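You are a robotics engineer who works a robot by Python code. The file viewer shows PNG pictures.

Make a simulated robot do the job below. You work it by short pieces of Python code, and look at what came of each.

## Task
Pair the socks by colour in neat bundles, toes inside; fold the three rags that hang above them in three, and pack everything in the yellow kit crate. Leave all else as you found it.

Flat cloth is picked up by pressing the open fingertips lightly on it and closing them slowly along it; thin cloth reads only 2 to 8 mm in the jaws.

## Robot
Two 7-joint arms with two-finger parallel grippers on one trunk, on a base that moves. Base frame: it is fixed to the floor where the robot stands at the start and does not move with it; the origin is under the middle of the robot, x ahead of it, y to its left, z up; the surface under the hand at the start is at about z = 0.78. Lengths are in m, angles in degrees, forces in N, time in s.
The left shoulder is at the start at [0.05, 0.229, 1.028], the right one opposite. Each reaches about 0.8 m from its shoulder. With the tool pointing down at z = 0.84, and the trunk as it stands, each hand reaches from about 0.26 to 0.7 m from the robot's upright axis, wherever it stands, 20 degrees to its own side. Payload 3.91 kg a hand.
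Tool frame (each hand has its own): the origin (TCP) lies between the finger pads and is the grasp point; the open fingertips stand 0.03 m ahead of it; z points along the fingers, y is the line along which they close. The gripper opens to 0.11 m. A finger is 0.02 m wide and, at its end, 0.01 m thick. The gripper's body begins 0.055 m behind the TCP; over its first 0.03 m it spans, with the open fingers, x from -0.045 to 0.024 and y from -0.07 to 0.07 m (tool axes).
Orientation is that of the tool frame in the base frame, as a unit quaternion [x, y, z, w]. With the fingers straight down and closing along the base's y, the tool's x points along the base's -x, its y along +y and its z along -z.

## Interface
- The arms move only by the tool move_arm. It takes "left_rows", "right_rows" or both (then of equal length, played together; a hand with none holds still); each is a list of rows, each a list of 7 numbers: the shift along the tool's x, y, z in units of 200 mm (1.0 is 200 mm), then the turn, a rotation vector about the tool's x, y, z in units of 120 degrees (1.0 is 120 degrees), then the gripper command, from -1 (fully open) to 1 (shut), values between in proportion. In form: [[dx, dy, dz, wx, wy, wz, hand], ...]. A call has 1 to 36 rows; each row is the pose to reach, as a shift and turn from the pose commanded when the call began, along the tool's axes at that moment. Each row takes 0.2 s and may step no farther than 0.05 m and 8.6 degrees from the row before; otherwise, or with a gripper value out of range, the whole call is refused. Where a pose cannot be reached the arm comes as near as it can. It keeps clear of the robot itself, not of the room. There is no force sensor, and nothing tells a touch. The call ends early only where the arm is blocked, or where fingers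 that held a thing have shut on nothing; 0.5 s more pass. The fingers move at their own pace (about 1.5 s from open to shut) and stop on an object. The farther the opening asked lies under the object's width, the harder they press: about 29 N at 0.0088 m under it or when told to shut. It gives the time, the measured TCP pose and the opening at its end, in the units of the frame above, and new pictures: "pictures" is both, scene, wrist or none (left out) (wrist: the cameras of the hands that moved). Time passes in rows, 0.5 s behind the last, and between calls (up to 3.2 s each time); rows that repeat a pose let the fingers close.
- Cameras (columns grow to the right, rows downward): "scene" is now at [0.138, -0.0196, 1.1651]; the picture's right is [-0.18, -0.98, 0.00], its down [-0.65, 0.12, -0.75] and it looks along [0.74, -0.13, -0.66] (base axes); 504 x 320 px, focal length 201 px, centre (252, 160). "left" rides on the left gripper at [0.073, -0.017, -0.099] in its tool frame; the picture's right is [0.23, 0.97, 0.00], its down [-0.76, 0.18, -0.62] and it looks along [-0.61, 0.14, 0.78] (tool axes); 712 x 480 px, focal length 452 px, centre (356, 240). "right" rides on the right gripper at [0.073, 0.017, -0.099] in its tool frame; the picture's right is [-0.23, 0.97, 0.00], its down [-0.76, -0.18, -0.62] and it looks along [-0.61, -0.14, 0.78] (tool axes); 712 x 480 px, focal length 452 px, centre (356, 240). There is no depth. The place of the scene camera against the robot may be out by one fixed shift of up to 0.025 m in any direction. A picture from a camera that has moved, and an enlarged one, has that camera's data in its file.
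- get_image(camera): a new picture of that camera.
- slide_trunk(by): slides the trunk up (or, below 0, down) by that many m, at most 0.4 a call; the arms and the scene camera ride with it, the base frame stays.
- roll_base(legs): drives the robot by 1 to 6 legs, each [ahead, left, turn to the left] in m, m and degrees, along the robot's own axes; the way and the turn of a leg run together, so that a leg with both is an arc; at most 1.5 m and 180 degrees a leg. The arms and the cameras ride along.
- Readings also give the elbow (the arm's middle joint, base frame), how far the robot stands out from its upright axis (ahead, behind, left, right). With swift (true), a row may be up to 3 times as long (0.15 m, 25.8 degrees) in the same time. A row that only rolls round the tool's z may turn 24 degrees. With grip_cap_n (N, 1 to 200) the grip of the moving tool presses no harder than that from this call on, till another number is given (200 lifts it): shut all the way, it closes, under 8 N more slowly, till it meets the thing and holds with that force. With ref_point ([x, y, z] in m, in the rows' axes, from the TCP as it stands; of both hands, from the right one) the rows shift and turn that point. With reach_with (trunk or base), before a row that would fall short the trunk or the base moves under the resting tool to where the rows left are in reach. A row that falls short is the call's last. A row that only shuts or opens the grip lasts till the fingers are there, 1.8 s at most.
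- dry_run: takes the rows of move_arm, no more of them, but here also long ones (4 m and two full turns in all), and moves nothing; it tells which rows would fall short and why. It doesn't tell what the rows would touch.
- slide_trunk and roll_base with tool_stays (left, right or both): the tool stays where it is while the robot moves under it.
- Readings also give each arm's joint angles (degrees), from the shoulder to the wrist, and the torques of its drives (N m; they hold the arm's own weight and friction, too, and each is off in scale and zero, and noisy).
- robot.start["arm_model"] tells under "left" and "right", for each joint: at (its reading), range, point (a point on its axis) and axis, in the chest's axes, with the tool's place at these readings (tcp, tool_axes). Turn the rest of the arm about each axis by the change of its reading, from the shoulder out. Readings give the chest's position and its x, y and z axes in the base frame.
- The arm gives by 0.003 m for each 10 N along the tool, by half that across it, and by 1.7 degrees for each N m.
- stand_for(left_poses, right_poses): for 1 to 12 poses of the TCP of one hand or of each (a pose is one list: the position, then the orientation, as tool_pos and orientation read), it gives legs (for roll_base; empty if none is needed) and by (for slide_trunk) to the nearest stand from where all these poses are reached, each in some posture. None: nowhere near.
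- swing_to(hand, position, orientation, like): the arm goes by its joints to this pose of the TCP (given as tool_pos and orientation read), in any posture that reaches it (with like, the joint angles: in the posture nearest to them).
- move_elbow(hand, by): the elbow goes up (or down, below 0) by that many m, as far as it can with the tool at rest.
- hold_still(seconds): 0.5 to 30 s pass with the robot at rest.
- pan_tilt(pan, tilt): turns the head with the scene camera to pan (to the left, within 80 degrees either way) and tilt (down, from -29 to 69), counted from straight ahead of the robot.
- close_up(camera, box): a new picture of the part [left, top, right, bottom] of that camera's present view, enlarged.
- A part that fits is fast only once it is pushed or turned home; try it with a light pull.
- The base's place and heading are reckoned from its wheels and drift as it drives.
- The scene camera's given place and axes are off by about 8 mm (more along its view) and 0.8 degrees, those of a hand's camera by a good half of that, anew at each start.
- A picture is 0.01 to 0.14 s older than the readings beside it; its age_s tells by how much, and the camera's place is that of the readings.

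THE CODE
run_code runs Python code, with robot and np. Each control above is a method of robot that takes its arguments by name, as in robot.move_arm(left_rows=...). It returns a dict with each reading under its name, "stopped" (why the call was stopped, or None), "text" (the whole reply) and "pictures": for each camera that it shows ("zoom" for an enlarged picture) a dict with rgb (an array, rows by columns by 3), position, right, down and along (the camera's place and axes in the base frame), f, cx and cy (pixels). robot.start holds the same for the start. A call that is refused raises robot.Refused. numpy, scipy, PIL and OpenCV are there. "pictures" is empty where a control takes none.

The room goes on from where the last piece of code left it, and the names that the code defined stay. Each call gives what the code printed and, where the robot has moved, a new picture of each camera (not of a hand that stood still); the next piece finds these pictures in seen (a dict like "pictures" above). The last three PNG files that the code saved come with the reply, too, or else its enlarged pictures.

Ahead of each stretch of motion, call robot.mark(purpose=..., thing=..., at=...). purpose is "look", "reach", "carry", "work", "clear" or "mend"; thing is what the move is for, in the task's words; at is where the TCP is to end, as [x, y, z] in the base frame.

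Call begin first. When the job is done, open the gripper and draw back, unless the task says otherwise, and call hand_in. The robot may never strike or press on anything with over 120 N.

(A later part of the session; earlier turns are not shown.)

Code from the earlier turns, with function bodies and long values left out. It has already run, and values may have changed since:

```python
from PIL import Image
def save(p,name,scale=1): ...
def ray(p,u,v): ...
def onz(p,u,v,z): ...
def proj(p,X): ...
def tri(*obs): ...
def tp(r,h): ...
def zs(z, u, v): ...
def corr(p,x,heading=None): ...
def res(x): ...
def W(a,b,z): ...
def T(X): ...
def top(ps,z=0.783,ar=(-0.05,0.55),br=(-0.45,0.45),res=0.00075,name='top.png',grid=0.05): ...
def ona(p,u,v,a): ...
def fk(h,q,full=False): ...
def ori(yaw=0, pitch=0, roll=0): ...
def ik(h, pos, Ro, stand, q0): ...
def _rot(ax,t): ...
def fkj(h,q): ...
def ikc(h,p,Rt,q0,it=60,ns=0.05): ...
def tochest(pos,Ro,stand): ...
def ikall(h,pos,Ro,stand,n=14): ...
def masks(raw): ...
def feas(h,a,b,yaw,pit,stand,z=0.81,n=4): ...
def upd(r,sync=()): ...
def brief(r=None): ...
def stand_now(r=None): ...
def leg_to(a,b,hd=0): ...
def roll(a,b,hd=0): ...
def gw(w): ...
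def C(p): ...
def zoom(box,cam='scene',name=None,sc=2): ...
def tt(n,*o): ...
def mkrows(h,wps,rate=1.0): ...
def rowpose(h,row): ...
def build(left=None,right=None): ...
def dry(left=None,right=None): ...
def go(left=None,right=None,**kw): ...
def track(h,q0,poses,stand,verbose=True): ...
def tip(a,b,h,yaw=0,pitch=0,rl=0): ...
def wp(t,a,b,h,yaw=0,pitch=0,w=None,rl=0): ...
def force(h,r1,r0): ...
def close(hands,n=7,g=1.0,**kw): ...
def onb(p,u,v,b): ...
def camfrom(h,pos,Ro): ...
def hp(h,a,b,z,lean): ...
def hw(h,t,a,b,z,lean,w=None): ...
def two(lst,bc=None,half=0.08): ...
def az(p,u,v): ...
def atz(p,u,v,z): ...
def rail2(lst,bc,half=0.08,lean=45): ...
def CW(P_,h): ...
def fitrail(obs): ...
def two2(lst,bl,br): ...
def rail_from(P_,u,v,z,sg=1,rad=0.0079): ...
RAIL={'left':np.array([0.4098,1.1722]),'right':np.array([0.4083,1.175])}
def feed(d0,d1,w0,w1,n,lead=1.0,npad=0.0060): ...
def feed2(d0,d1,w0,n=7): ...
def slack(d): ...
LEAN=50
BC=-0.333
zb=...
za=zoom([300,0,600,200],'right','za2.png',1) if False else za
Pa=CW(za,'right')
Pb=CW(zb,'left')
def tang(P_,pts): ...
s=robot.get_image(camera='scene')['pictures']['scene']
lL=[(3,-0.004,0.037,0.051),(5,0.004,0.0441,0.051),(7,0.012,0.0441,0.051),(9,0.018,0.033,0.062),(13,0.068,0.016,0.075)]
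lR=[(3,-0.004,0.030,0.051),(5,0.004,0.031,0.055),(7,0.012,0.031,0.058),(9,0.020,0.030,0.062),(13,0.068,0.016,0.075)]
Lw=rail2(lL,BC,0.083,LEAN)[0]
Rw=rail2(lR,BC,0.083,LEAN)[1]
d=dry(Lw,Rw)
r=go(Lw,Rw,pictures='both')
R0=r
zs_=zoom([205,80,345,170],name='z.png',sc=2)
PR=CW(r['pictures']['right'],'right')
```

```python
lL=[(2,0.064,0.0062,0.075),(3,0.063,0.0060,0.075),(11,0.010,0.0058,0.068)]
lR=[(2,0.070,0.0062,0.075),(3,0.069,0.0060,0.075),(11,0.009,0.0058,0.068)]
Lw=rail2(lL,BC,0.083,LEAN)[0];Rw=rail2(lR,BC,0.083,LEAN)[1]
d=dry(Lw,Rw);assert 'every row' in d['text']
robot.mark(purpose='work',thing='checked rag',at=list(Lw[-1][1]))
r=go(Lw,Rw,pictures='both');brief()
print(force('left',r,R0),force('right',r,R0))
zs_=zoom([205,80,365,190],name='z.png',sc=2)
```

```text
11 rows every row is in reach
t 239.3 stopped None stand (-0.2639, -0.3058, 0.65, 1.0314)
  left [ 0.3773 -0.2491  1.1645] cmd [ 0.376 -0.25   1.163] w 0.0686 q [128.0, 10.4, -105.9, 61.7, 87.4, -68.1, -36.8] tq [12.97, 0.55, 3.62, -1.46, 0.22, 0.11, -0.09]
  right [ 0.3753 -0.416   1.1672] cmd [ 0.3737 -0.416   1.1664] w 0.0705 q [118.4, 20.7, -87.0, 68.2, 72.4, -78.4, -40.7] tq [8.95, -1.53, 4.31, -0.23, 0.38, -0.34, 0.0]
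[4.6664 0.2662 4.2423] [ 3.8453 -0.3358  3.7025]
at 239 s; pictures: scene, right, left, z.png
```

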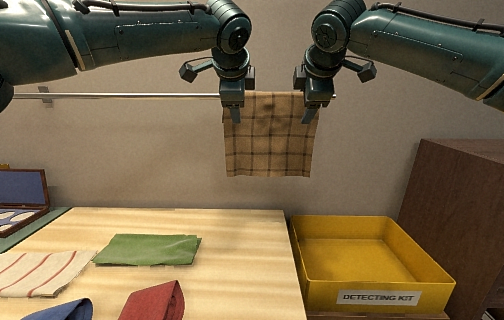

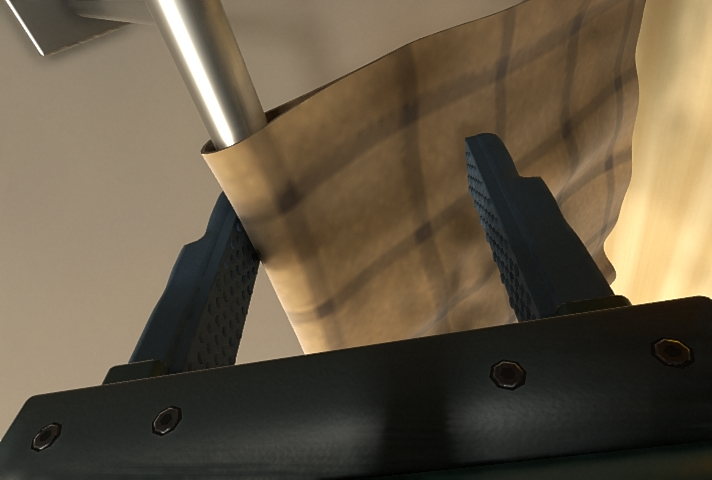

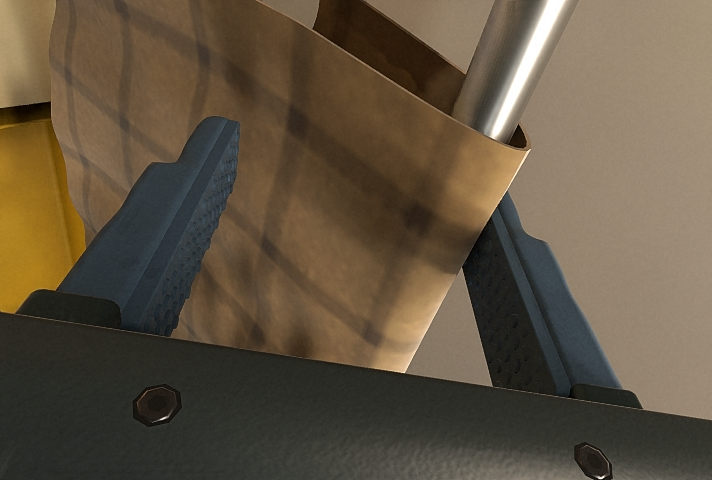

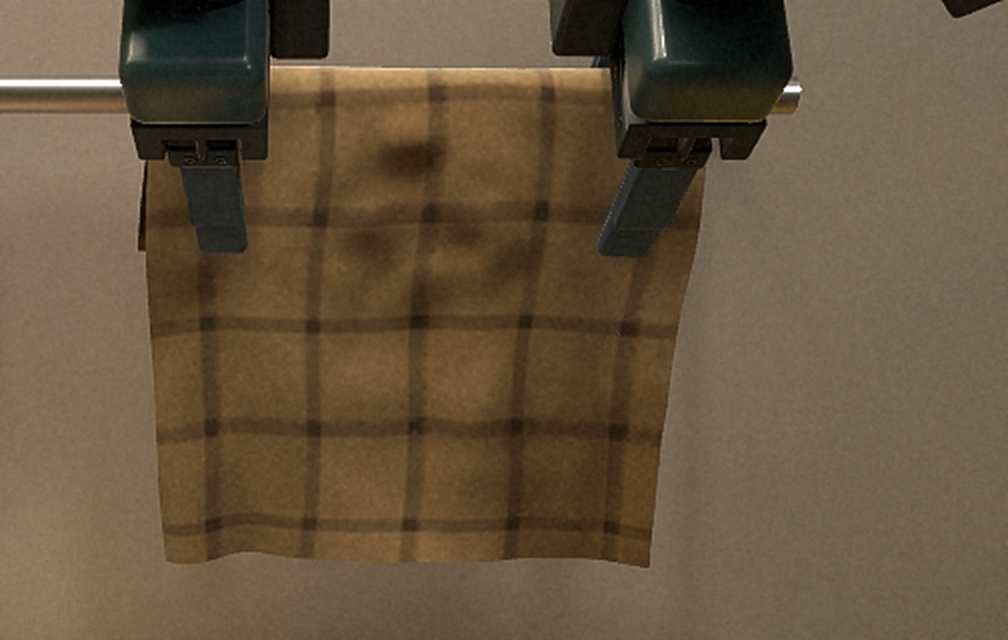

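```python
for a_ in (0.39,0.40,0.41):
    print(a_,[np.round(ona(zs_,u/2,v/2,a_),4) for u,v in ((166,561),(650,568),(420,561))])
print('back left',ona(zs_,139/2,250/2,0.418))
PL=CW(r['pictures']['left'],'left');PR=CW(r['pictures']['right'],'right')
print(onb(PL,323,0,-0.21))
tt('front right',(zs_,650/2,568/2),(PR,646,0))
```

```text
0.39 [array([ 0.39  , -0.2107,  0.9664]), array([ 0.39  , -0.4447,  0.9662]), array([ 0.39  , -0.3341,  0.9682])]
0.4 [array([ 0.4   , -0.209 ,  0.9617]), array([ 0.4   , -0.4475,  0.9615]), array([ 0.4   , -0.3348,  0.9636])]
0.41 [array([ 0.41  , -0.2073,  0.9571]), array([ 0.41  , -0.4504,  0.9569]), array([ 0.41  , -0.3355,  0.959 ])]
back left [ 0.418  -0.2001  1.1128]
[ 0.4009 -0.21    1.1217]
front right [ 0.3824 -0.4304  0.9778] [0.0131, 0.0131]
at 239 s; pictures: none, as the robot has not moved
```

```python
def closeseq(d0,d1):
    wc=[0.060,0.052,0.045,0.038,0.031,0.024,0.017,0.013,0.013];wg=[0.065,0.057,0.050,0.043,0.036,0.029,0.022,0.016,0.016]
    npd=[0.0058]*6+[0.0062,0.008,0.008]
    return [(i+1,d0+(d1-d0)*min(1,(i+1)/3),npd[i],wc[i],wg[i]) for i in range(9)]
Lw=rail2(closeseq(0.010,0.015),BC,0.083,LEAN)[0];Rw=rail2(closeseq(0.009,0.014),BC,0.083,LEAN)[1]
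d=dry(Lw,Rw);assert 'every row' in d['text']
robot.mark(purpose='work',thing='checked rag',at=list(Lw[-1][1]))
r=go(Lw,Rw,pictures='both');brief()
zs_=zoom([205,80,365,190],name='z.png',sc=2)
print([np.round(ona(zs_,u/2,v/2,0.4),4) for u,v in ((166,561),)])
```

```text
9 rows every row is in reach
t 242.9 stopped None stand (-0.2643, -0.3057, 0.65, 1.0307)
  left [ 0.3941 -0.249   1.1837] cmd [ 0.3979 -0.25    1.1814] w 0.0185 q [126.3, 5.8, -103.9, 49.6, 89.6, -69.5, -44.7] tq [13.71, 1.1, 3.33, -2.87, -0.71, 1.44, -0.12]
  right [ 0.3921 -0.4164  1.1874] cmd [ 0.3957 -0.416   1.1848] w 0.0183 q [118.9, 16.4, -86.0, 58.0, 73.4, -77.8, -46.9] tq [8.55, -0.85, 3.56, -1.25, -0.07, 0.55, -0.05]
[array([ 0.4   , -0.2085,  0.9621])]
at 243 s; pictures: scene, right, left, z.png
```

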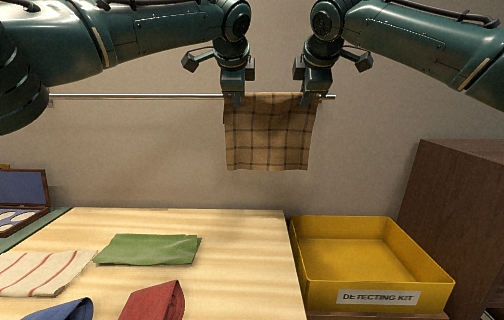

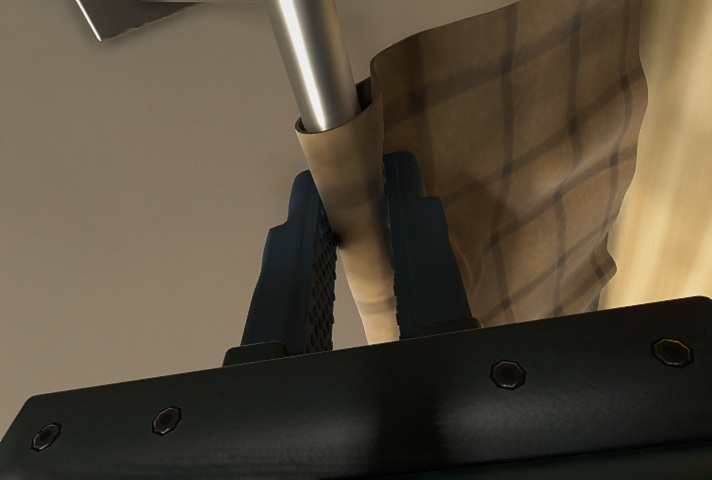

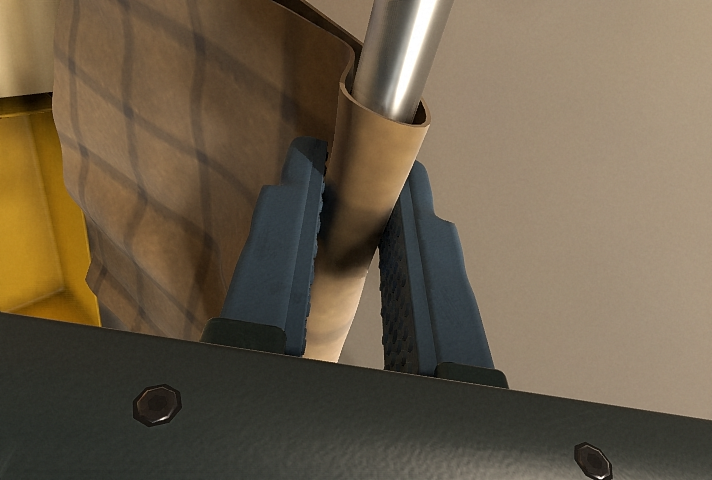

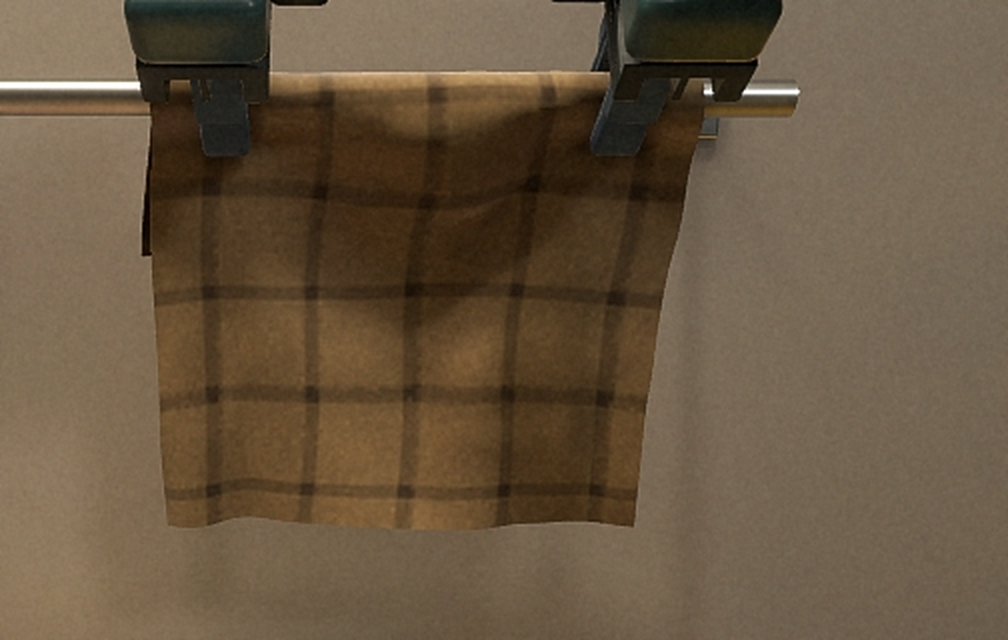

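```python
def pull(d): return [(1,d,None,0),(5,0.002,None,0),(8,-0.008,None,0),(10,-0.02,None,0)]
Lw=rail2(pull(0.014),BC,0.083,LEAN)[0];Rw=rail2(pull(0.013),BC,0.083,LEAN)[1]
d=dry(Lw,Rw);assert 'every row' in d['text']
robot.mark(purpose='carry',thing='checked rag',at=list(Lw[-1][1]))
r=go(Lw,Rw,pictures='both');brief()
zs_=zoom([205,70,365,190],name='z.png',sc=2)
```

```text
10 rows every row is in reach
t 246.6 stopped None stand (-0.2639, -0.3058, 0.65, 1.0321)
  left [ 0.3713 -0.2496  1.2041] cmd [ 0.3711 -0.25    1.2039] w 0.0032 q [129.5, 8.1, -102.5, 54.9, 89.5, -72.3, -42.3] tq [13.5, 1.5, 3.62, -2.66, -0.67, 0.82, -0.13]
  right [ 0.3691 -0.4159  1.2069] cmd [ 0.3696 -0.416   1.2067] w 0.0025 q [122.1, 18.0, -86.3, 62.0, 75.6, -80.7, -45.0] tq [9.85, 0.82, 4.71, -1.1, -0.34, 0.39, 0.0]
at 247 s; pictures: scene, right, left, z.png
```

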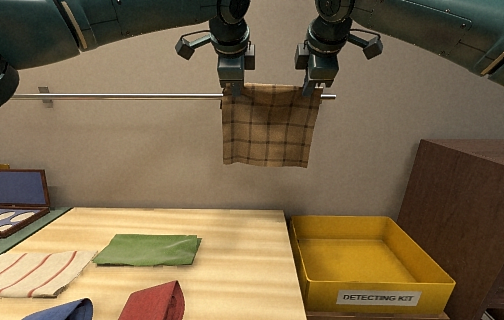

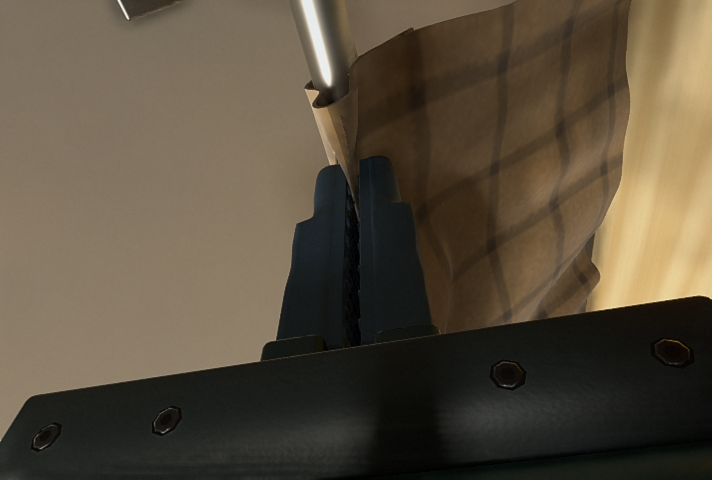

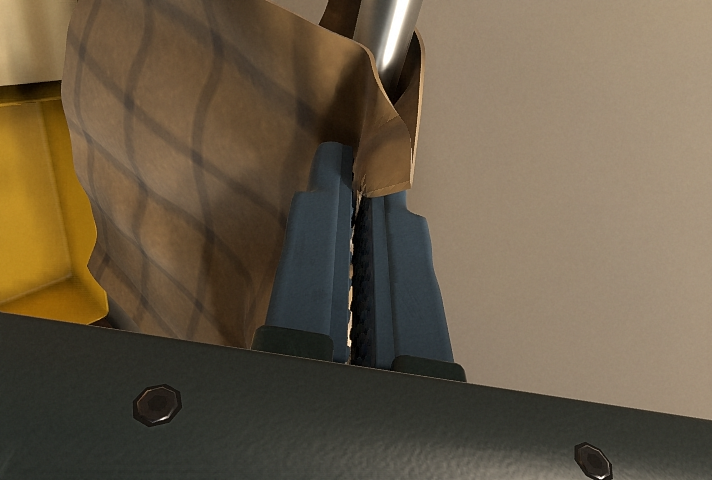

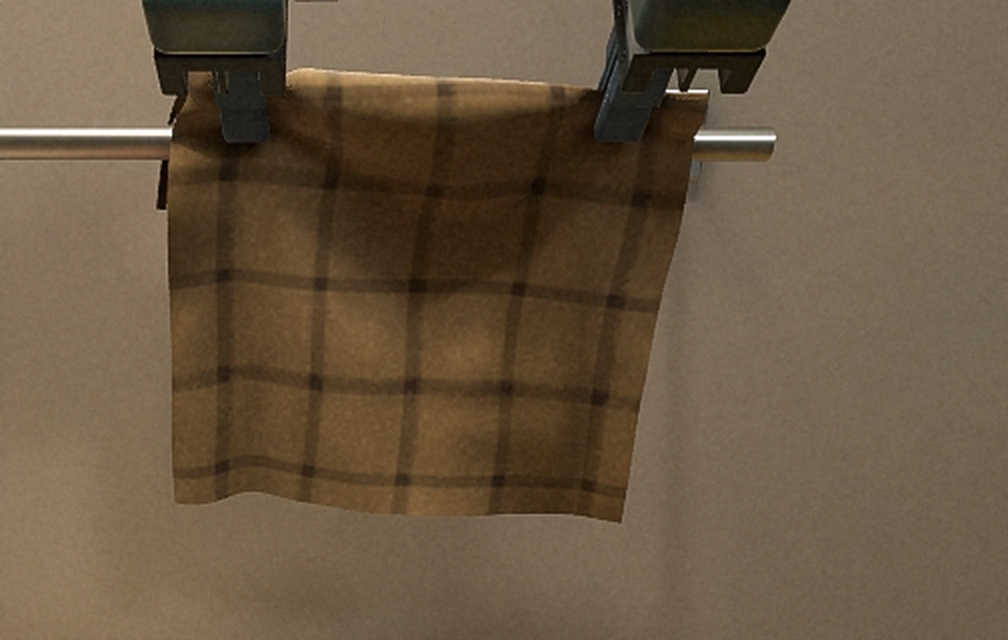

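```python
za=zoom([280,60,440,240],'right','za.png',1);zb=zoom([290,100,450,280],'left','zb.png',1)
zs_=zoom([280,70,330,110],name='z.png',sc=2)
```

```text
at 248 s; pictures: za.png, zb.png, z.png
```

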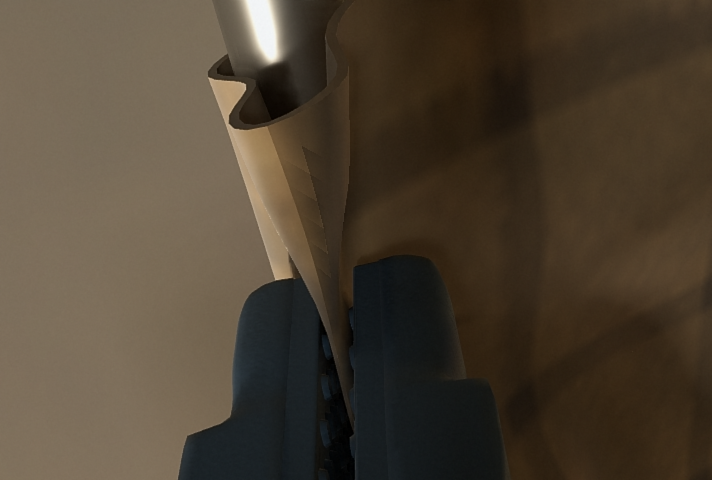

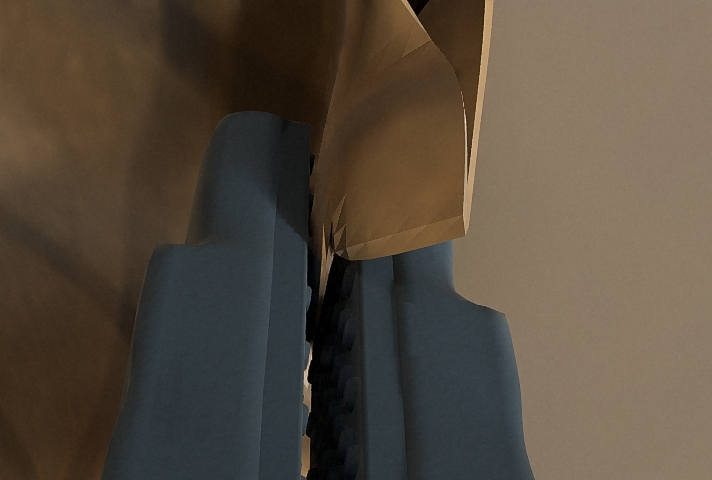

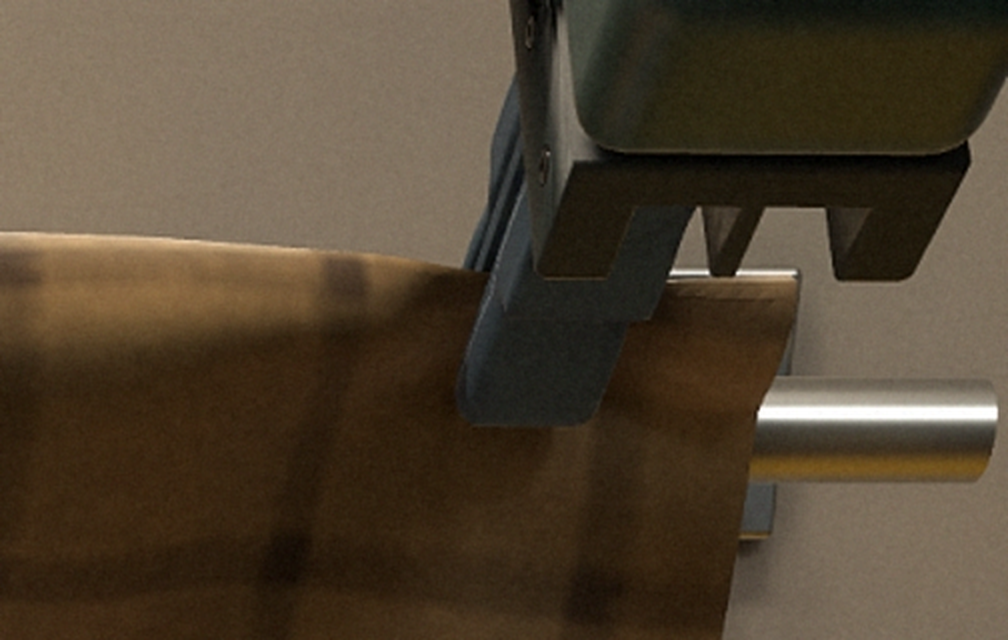

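```python
bc=-0.258
lst=[(3,0.345,BC,1.205,43,None),(6,0.300,BC+0.02,1.165,35,None),(11,0.280,bc,1.03,20,None)]
Lw,Rw=two(lst,half=0.083)
d=dry(Lw,Rw);print(d['text'][:200])
lst2=lst+[(13,0.29,bc,0.995,20,None),(16,0.223,bc,0.919,12,None),(19,0.172,bc,0.874,6,None),(22,0.173,bc,0.869,-8,None),(24,0.186,bc,0.858,-15,None),(26,0.212,bc,0.841,-21,None),(28,0.238,bc,0.817,-26,None),(31,0.258,bc,0.795,-30,None)]
d2=dry(*two(lst2,half=0.083));print(d2['text'][:600])
```

```text
11 rows every row is in reach
every row is in reach
31 rows right hand would fall short: row 31 (row 31: the arm is stretched; short by 0.006 m and 1.0 degrees; no clear posture reaches the last pose from here; it does with the base 0.1 m ahead and 0.0 to the left; it does with the tool turned by [-5.0, -30.0, 0.0] degrees about the base axes; with reach_with the robot looks for a place from which the rows are in reach)
right hand would fall short: row 31 (row 31: the arm is stretched; short by 0.006 m and 1.0 degrees; no clear posture reaches the last pose from here; it does with the base 0.1 m ahead and 0.0 to the left; it does with the tool turned by [-5.0, -30.0, 0.0] degrees about the base axes; with reach_with the robot looks for a place from which the rows are in reach)
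at 248 s; pictures: scene
```

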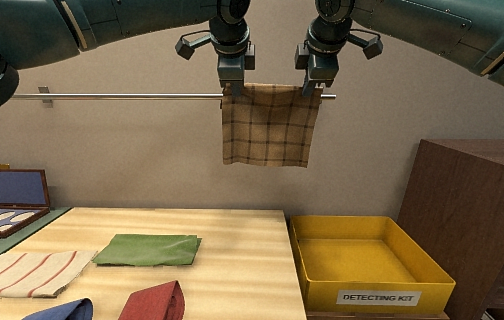

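```python
lst=[(3,0.345,BC,1.205,43,None),(6,0.298,BC+0.02,1.165,35,None),(11,0.273,bc,1.025,20,None)]
Lw,Rw=two(lst,half=0.083)
d=dry(Lw,Rw);assert 'every row' in d['text']
robot.mark(purpose='carry',thing='checked rag',at=list(Lw[-1][1]))
r=go(Lw,Rw,pictures='both');brief()
zs_=zoom([150,140,350,290],name='z.png',sc=2)
```

```text
11 rows every row is in reach
t 250.8 stopped None stand (-0.2639, -0.3058, 0.65, 1.0318)
  left [ 0.2622 -0.1753  1.0524] cmd [ 0.2627 -0.175   1.0532] w 0.0023 q [125.5, 29.1, -104.4, 86.5, 104.1, -84.1, -35.3] tq [13.51, -0.83, 4.88, -2.48, -0.38, 0.35, -0.05]
  right [ 0.263  -0.341   1.0523] cmd [ 0.2627 -0.341   1.0532] w 0.0023 q [113.2, 15.7, -86.4, 78.2, 92.1, -95.1, -27.1] tq [8.99, 1.81, 5.54, -1.65, -0.08, 0.04, -0.03]
at 251 s; pictures: scene, right, left, z.png
```

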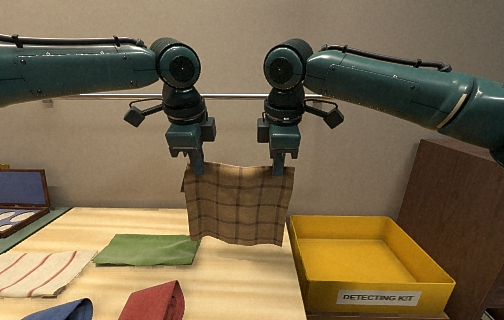

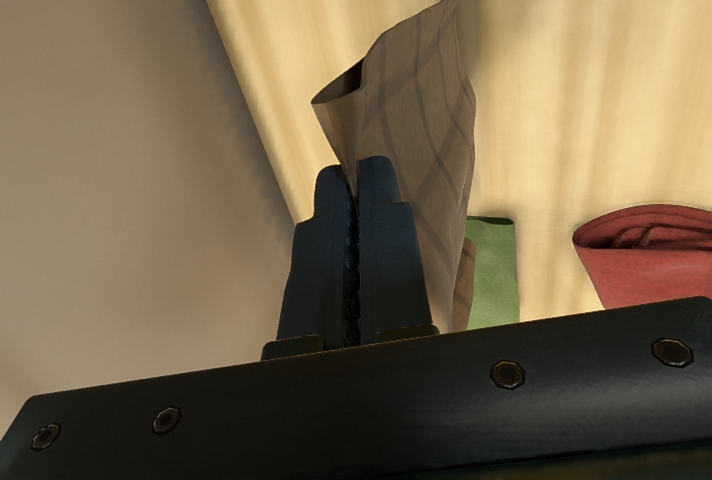

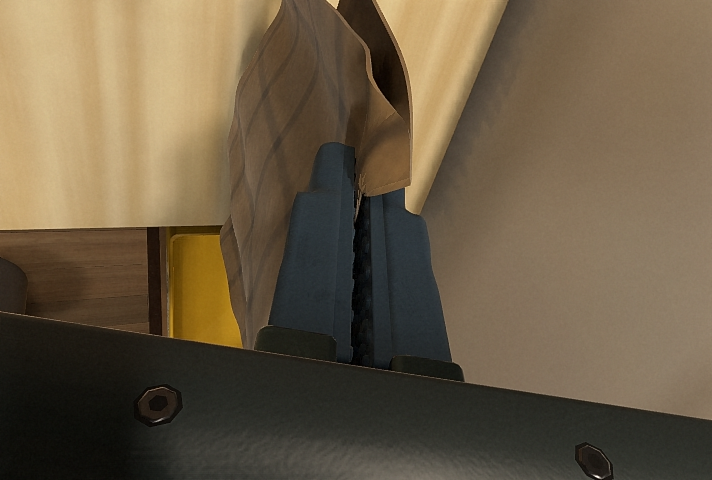

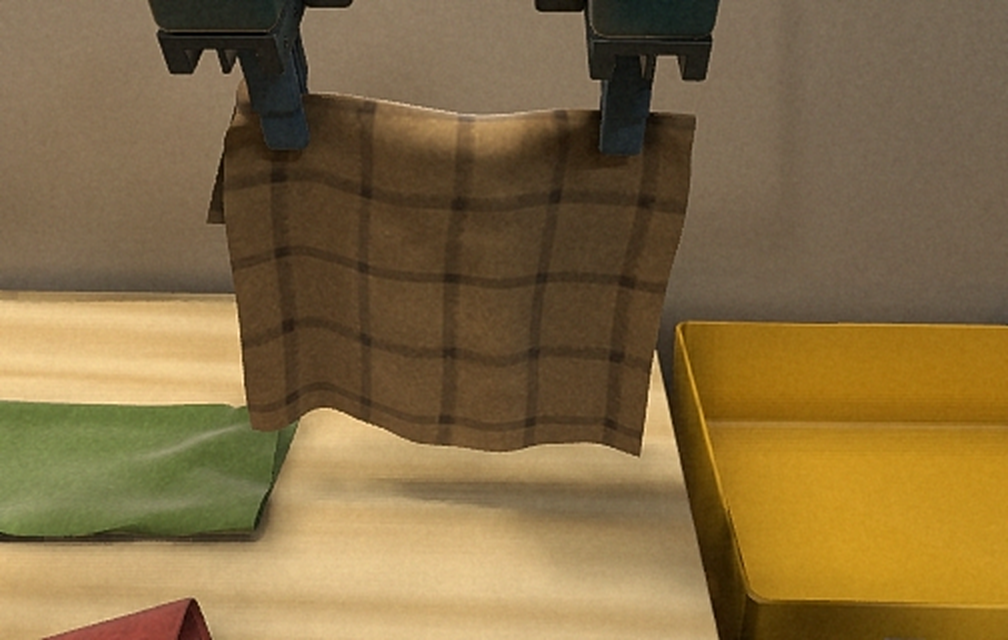

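```python
PL=CW(r['pictures']['left'],'left');PR=CW(r['pictures']['right'],'right')
for a_ in (0.26,0.275,0.29):
    print(a_,[np.round(ona(zs_,u/2,v/2,a_),4) for u,v in ((253,428),(325,408),(450,448),(640,456),(207,222),(695,116),(240,84),(285,149),(622,153))])
print(onb(PR,457,0,-0.37),onb(PR,311,102,-0.378),onb(PL,411,186,-0.14))
print('red',onz(PR,572,236,0.80),onz(PR,650,205,0.80),'green',onz(PR,515,219,0.783))
print(onz(zs_,262/2,538/2,0.782),onz(zs_,297/2,422/2,0.782),onz(zs_,195/2,600/2,0.805))
```

```text
0.26 [array([ 0.26  , -0.1381,  0.8557]), array([ 0.26  , -0.1806,  0.8709]), array([ 0.26  , -0.2504,  0.8447]), array([ 0.26  , -0.3585,  0.8422]), array([ 0.26  , -0.1279,  0.9882]), array([ 0.26  , -0.3742,  1.0506]), array([ 0.26  , -0.1536,  1.0645]), array([ 0.26  , -0.1724,  1.0302]), array([ 0.26  , -0.3399,  1.0305])]
0.275 [array([ 0.275 , -0.1319,  0.8421]), array([ 0.275 , -0.176 ,  0.8579]), array([ 0.275 , -0.2485,  0.8306]), array([ 0.275 , -0.3608,  0.828 ]), array([ 0.275 , -0.1214,  0.9798]), array([ 0.275 , -0.3772,  1.0446]), array([ 0.275, -0.148,  1.059]), array([ 0.275 , -0.1676,  1.0234]), array([ 0.275 , -0.3416,  1.0237])]
0.29 [array([ 0.29  , -0.1257,  0.8284]), array([ 0.29  , -0.1714,  0.8449]), array([ 0.29  , -0.2467,  0.8166]), array([ 0.29  , -0.3631,  0.8139]), array([ 0.29  , -0.1148,  0.9713]), array([ 0.29  , -0.3801,  1.0385]), array([ 0.29  , -0.1423,  1.0534]), array([ 0.29  , -0.1627,  1.0165]), array([ 0.29  , -0.3432,  1.0168])]
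[ 0.2544 -0.37    0.9384] [ 0.2685 -0.378   1.0468] [ 0.2496 -0.14    1.0844]
red [ 0.6082 -0.2425  0.8   ] [ 0.5503 -0.2684  0.8   ] green [ 0.6557 -0.254   0.783 ]
[ 0.6596 -0.2536  0.782 ] [ 0.7553 -0.2639  0.782 ] [ 0.6033 -0.2301  0.805 ]
at 251 s; pictures: none, as the robot has not moved
```

```python
print('green',T(np.array([0.6596,-0.2536,0.782])),T(np.array([0.7553,-0.2639,0.782])),'red',T(np.array([0.6033,-0.2301,0.805])),T(np.array([0.5503,-0.2684,0.8])))
bc=-0.266
lst=[(2,0.280,bc,0.999,20,None),(4,0.266,bc,0.974,18,None),(7,0.213,bc,0.922,12,None),(10,0.161,bc,0.877,6,None)]
Lw,Rw=two(lst,half=0.083)
d=dry(Lw,Rw);assert 'every row' in d['text']
robot.mark(purpose='work',thing='checked rag',at=list(Lw[-1][1]))
r=go(Lw,Rw,pictures='both');brief()
zs_=zoom([150,180,350,320],name='z.png',sc=2)
```

```text
green [ 0.2518 -0.1383  0.782 ] [ 0.3479 -0.1333  0.782 ] red [ 0.1925 -0.1241  0.805 ] [ 0.1462 -0.1703  0.8   ]
10 rows every row is in reach
t 254.2 stopped None stand (-0.2639, -0.3058, 0.65, 1.0316)
  left [ 0.1574 -0.1834  0.9066] cmd [ 0.1579 -0.183   0.9068] w 0.0023 q [117.4, 35.2, -110.4, 111.3, 103.7, -76.8, -19.0] tq [11.17, -0.45, 5.44, -1.81, -0.01, 0.19, -0.12]
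  right [ 0.1575 -0.3491  0.9064] cmd [ 0.1579 -0.349   0.9068] w 0.0025 q [100.8, 24.0, -90.8, 104.6, 94.5, -90.3, -8.9] tq [8.44, 1.12, 5.79, -0.78, -0.03, 0.05, -0.04]
at 254 s; pictures: scene, right, left, z.png
```

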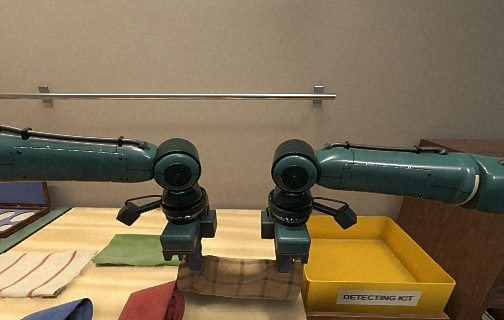

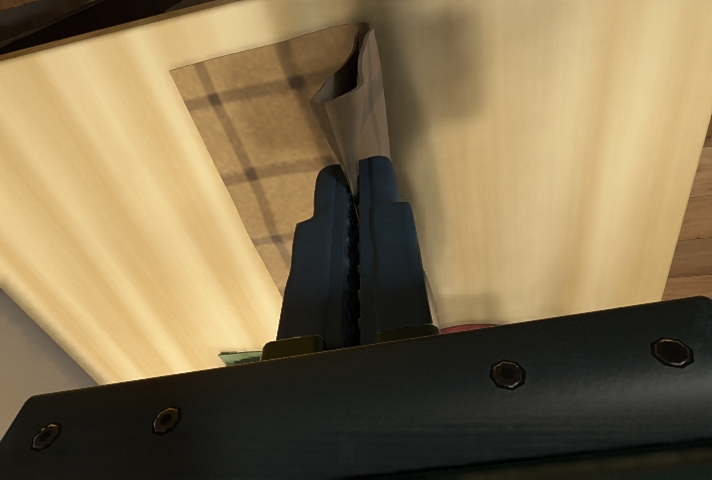

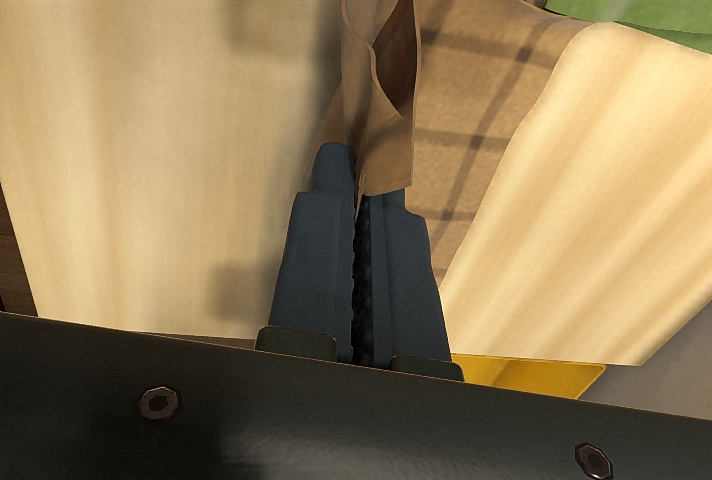

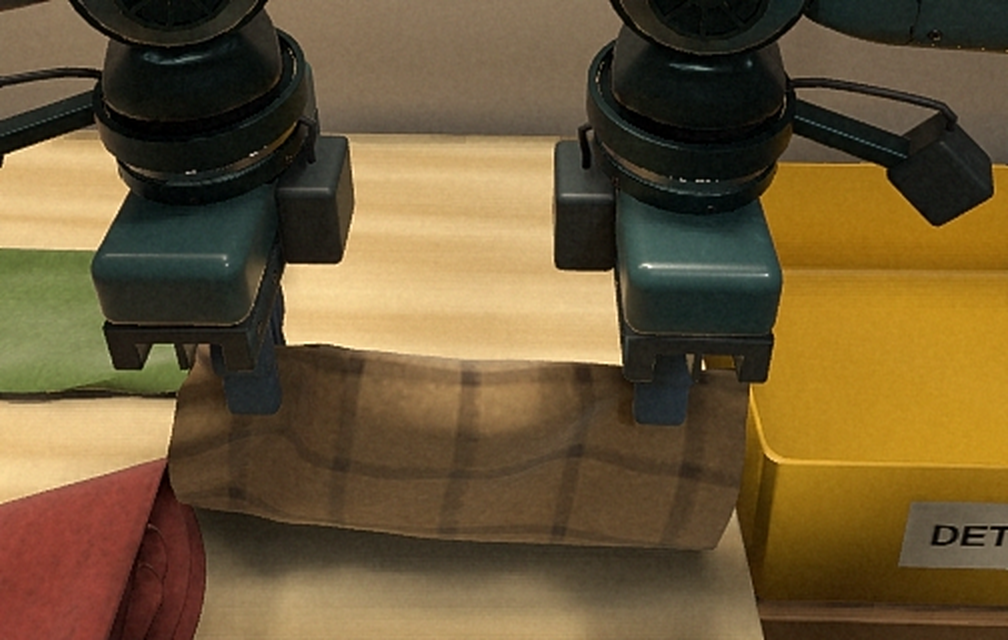

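```python
PL=CW(r['pictures']['left'],'left');PR=CW(r['pictures']['right'],'right')
print('right',[T(onz(PR,u,v,0.782)) for u,v in ((170,69),(230,195),(280,312),(355,22))])
print('left',[T(onz(PL,u,v,0.782)) for u,v in ((590,24),(560,60),(525,120),(480,215),(440,290),(530,0))])
print('scene',[T(onz(zs_,u/2,v/2,0.787)) for u,v in ((190,505),(450,540),(712,548))])
_=top([PR,PL],z=0.782,ar=(0.1,0.35),br=(-0.42,-0.1),res=0.0004)
```

```text
right [array([ 0.2623, -0.3727,  0.782 ]), array([ 0.2625, -0.296 ,  0.782 ]), array([ 0.2672, -0.1907,  0.782 ]), array([ 0.1659, -0.375 ,  0.782 ])]
left [array([ 0.2704, -0.1442,  0.782 ]), array([ 0.2648, -0.1617,  0.782 ]), array([ 0.2622, -0.1931,  0.782 ]), array([ 0.2634, -0.2546,  0.782 ]), array([ 0.2615, -0.3196,  0.782 ]), array([ 0.2379, -0.1411,  0.782 ])]
scene [array([ 0.1833, -0.1335,  0.787 ]), array([ 0.1703, -0.2596,  0.787 ]), array([ 0.1705, -0.38  ,  0.787 ])]
at 254 s; pictures: top.png
```

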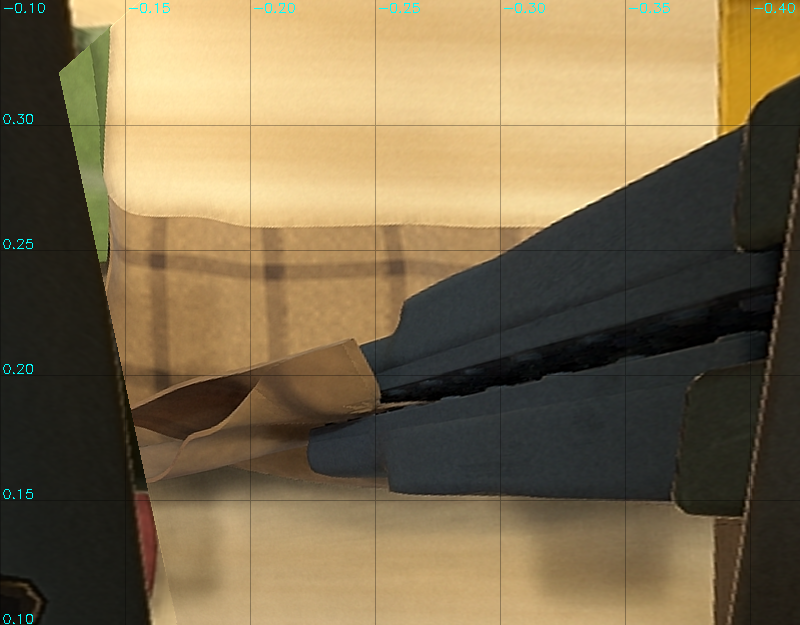

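```python
lst=[(3,0.156,bc,0.871,-8,None),(5,0.168,bc,0.859,-15,None),(7,0.193,bc,0.842,-21,None),(9,0.219,bc,0.817,-26,None),(12,0.238,bc,0.795,-29,None)]
Lw,_=two(lst,half=0.083)
lstR=[(t,a+0.004*t/12,b,z,l,w) for t,a,b,z,l,w in lst]
_,Rw=two(lstR,half=0.083)
d=dry(Lw,Rw);assert 'every row' in d['text']
robot.mark(purpose='work',thing='checked rag',at=list(Lw[-1][1]))
r=go(Lw,Rw,pictures='both');brief()
zs_=zoom([150,200,350,320],name='z.png',sc=2)
```

```text
12 rows every row is in reach
t 257.2 stopped None stand (-0.2639, -0.3058, 0.65, 1.0316)
  left [ 0.2525 -0.1831  0.8217] cmd [ 0.2525 -0.183   0.8212] w 0.0023 q [94.0, 10.9, -111.4, 47.6, 123.0, -101.8, -56.3] tq [16.81, 1.22, 3.62, -0.6, 0.21, -0.11, -0.03]
  right [ 0.2562 -0.3486  0.8208] cmd [ 0.2565 -0.349   0.8212] w 0.0025 q [86.5, -0.9, -93.0, 34.5, 107.8, -108.3, -51.8] tq [11.68, 0.63, 3.73, 0.64, 0.28, -0.23, 0.08]
at 257 s; pictures: scene, right, left, z.png
```

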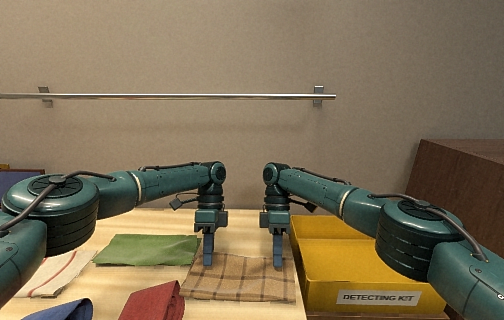

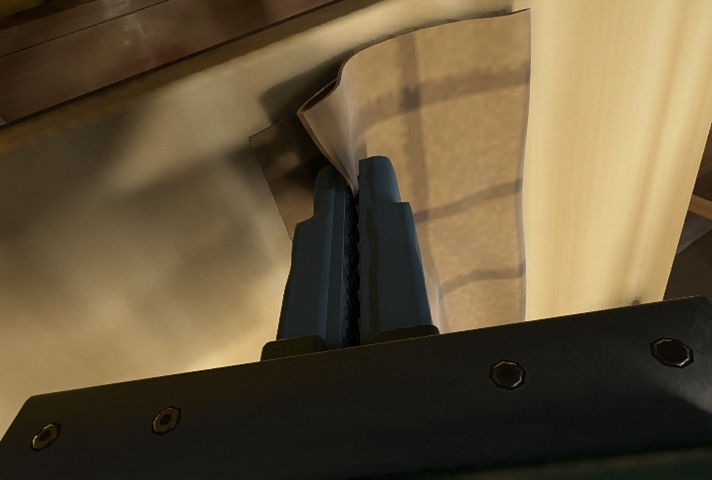

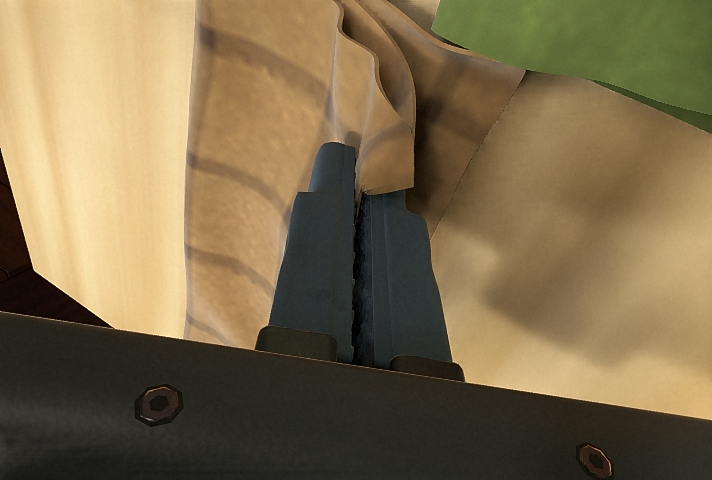

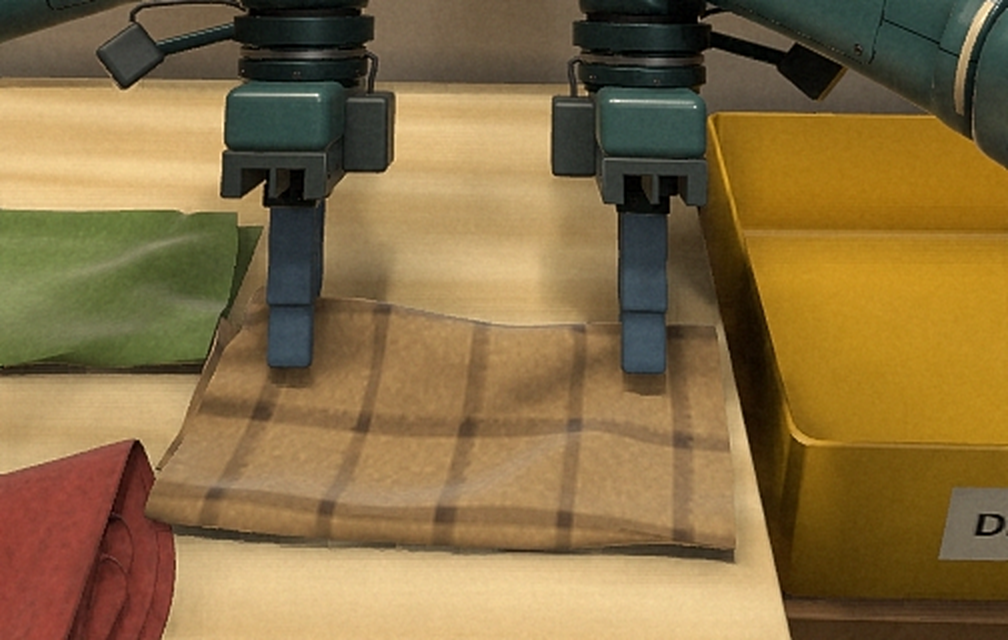

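```python
lst=[(3,0.246,bc,0.798,-26,0.02),(5,0.269,bc,0.803,-17,0.026),(7,0.284,bc,0.822,-8,0.035),(10,0.262,bc,0.855,3,0.04)]
Lw,Rw=two(lst,half=0.083)
d=dry(Lw,Rw);assert 'every row' in d['text']
robot.mark(purpose='clear',thing='checked rag',at=list(Lw[-1][1]))
r=go(Lw,Rw,pictures='both');brief()
zs_=zoom([150,200,350,320],name='z.png',sc=2)
PL=CW(r['pictures']['left'],'left');PR=CW(r['pictures']['right'],'right')
_=top([zs_],z=0.785,ar=(0.1,0.35),br=(-0.42,-0.08),res=0.0004)
```

```text
10 rows every row is in reach
t 260.1 stopped None stand (-0.2639, -0.3058, 0.65, 1.0321)
  left [ 0.2599 -0.1832  0.8849] cmd [ 0.2604 -0.183   0.885 ] w 0.0411 q [109.8, 25.3, -112.0, 83.3, 107.0, -77.6, -37.1] tq [14.05, -0.14, 5.27, -1.68, -0.14, 0.35, -0.11]
  right [ 0.2609 -0.3485  0.885 ] cmd [ 0.2604 -0.349   0.885 ] w 0.0408 q [98.2, 16.0, -94.6, 76.5, 95.5, -88.1, -29.4] tq [10.15, 0.08, 6.0, -0.71, 0.06, -0.03, -0.01]
at 260 s; pictures: scene, right, left, z.png, top.png
```

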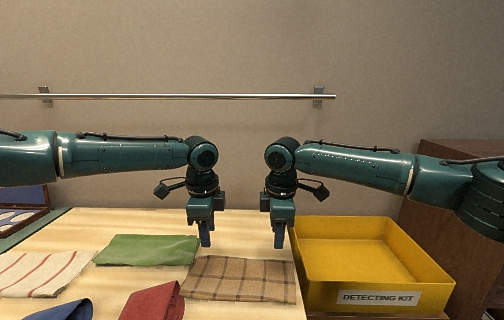

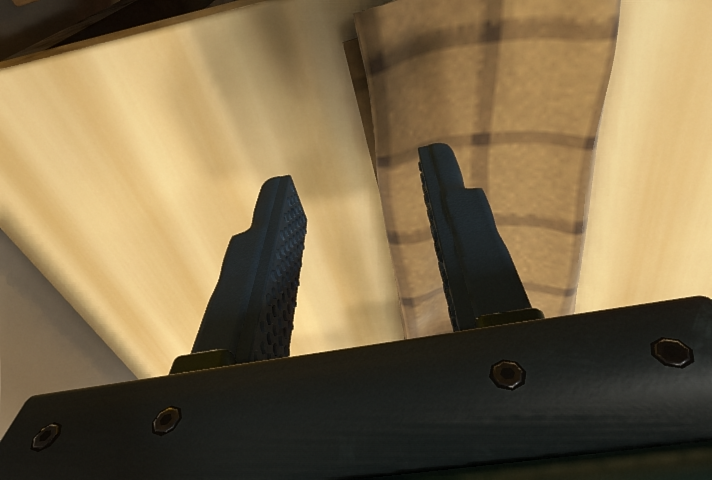

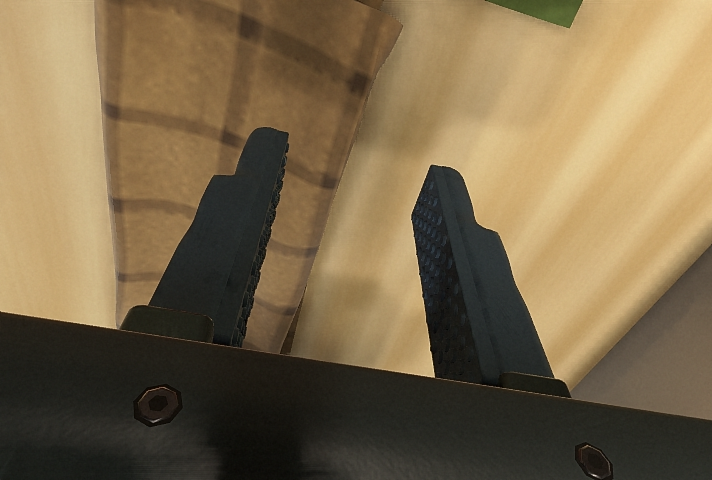

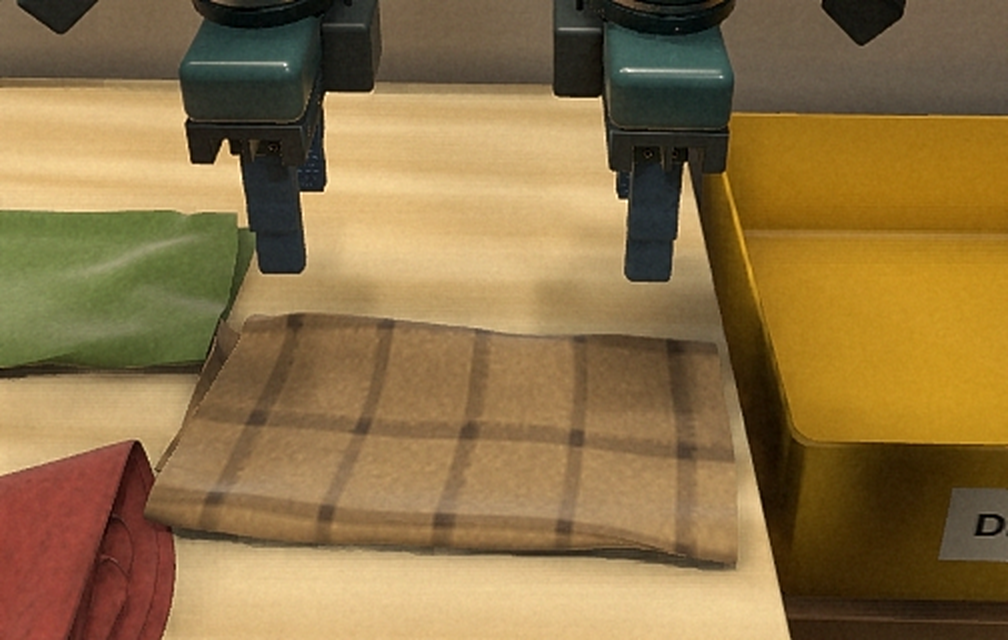

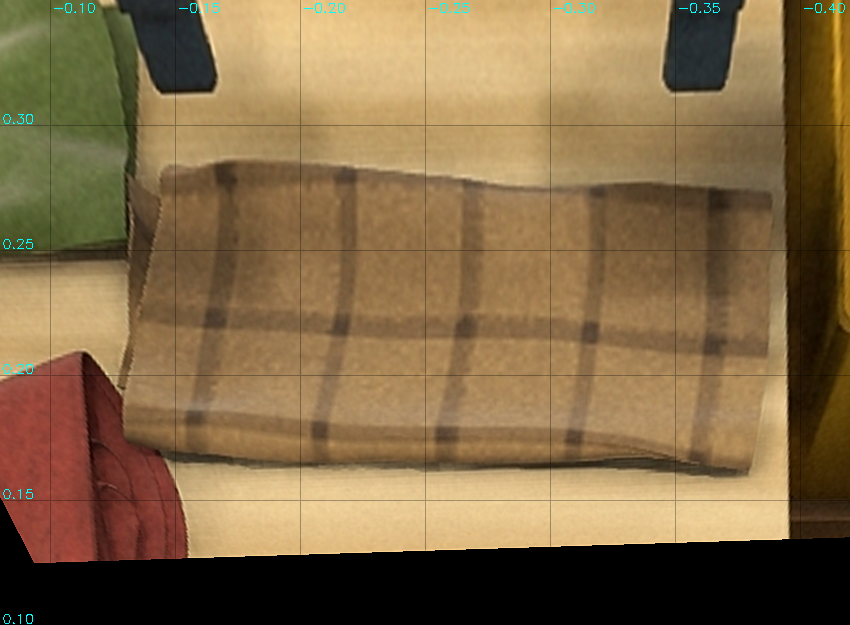

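```python
a1=top([PR],z=0.786,ar=(0.13,0.33),br=(-0.40,-0.12),res=0.0004,name='t1.png',grid=0.02)
a2=top([PL],z=0.786,ar=(0.13,0.33),br=(-0.40,-0.12),res=0.0004,name='t2.png',grid=0.02)
zc=zoom([280,200,470,320],name='z.png',sc=2)
```

```text
at 260 s; pictures: t1.png, t2.png, z.png
```

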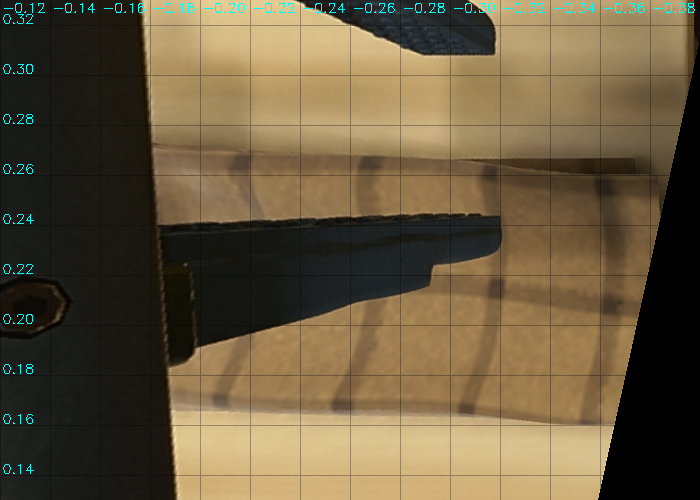

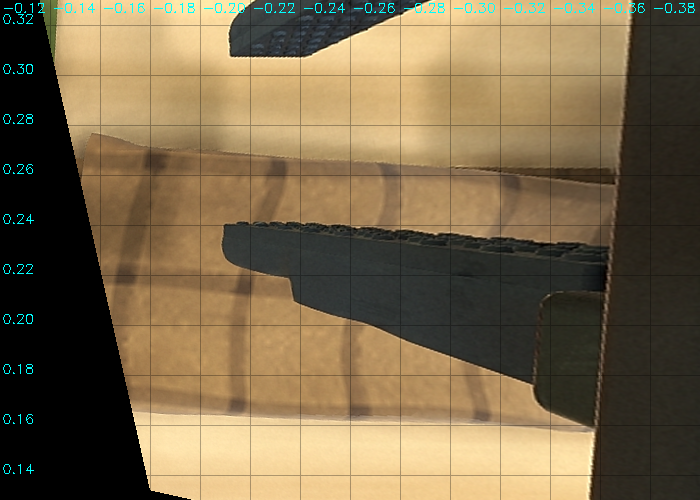

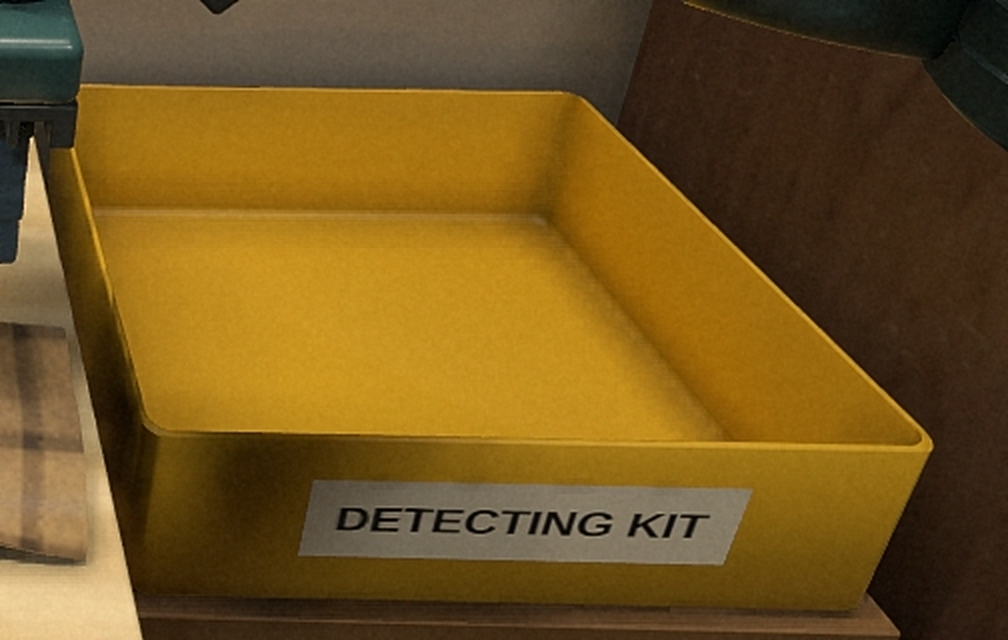

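```python
print('rim',[np.round(T(onz(zc,u/2,v/2,0.748)),3) for u,v in ((578,92),(932,445),(147,430),(72,150))])
for z_ in (0.645,0.65,0.66):
    print('floor',z_,[np.round(T(onz(zc,u/2,v/2,z_)),3) for u,v in ((545,217),(728,440),(100,212),(865,607),(140,597))])
```

```text
rim [array([ 0.525, -0.792,  0.748]), array([ 0.253, -0.793,  0.748]), array([ 0.249, -0.427,  0.748]), array([ 0.45 , -0.424,  0.748])]
floor 0.645 [array([ 0.516, -0.787,  0.645]), array([ 0.337, -0.789,  0.645]), array([ 0.511, -0.462,  0.645]), array([ 0.247, -0.79 ,  0.645]), array([ 0.24 , -0.431,  0.645])]
floor 0.65 [array([ 0.51 , -0.783,  0.65 ]), array([ 0.333, -0.785,  0.65 ]), array([ 0.505, -0.46 ,  0.65 ]), array([ 0.243, -0.786,  0.65 ]), array([ 0.237, -0.43 ,  0.65 ])]
floor 0.66 [array([ 0.499, -0.774,  0.66 ]), array([ 0.325, -0.776,  0.66 ]), array([ 0.494, -0.457,  0.66 ]), array([ 0.237, -0.777,  0.66 ]), array([ 0.23 , -0.428,  0.66 ])]
at 260 s; pictures: none, as the robot has not moved
```

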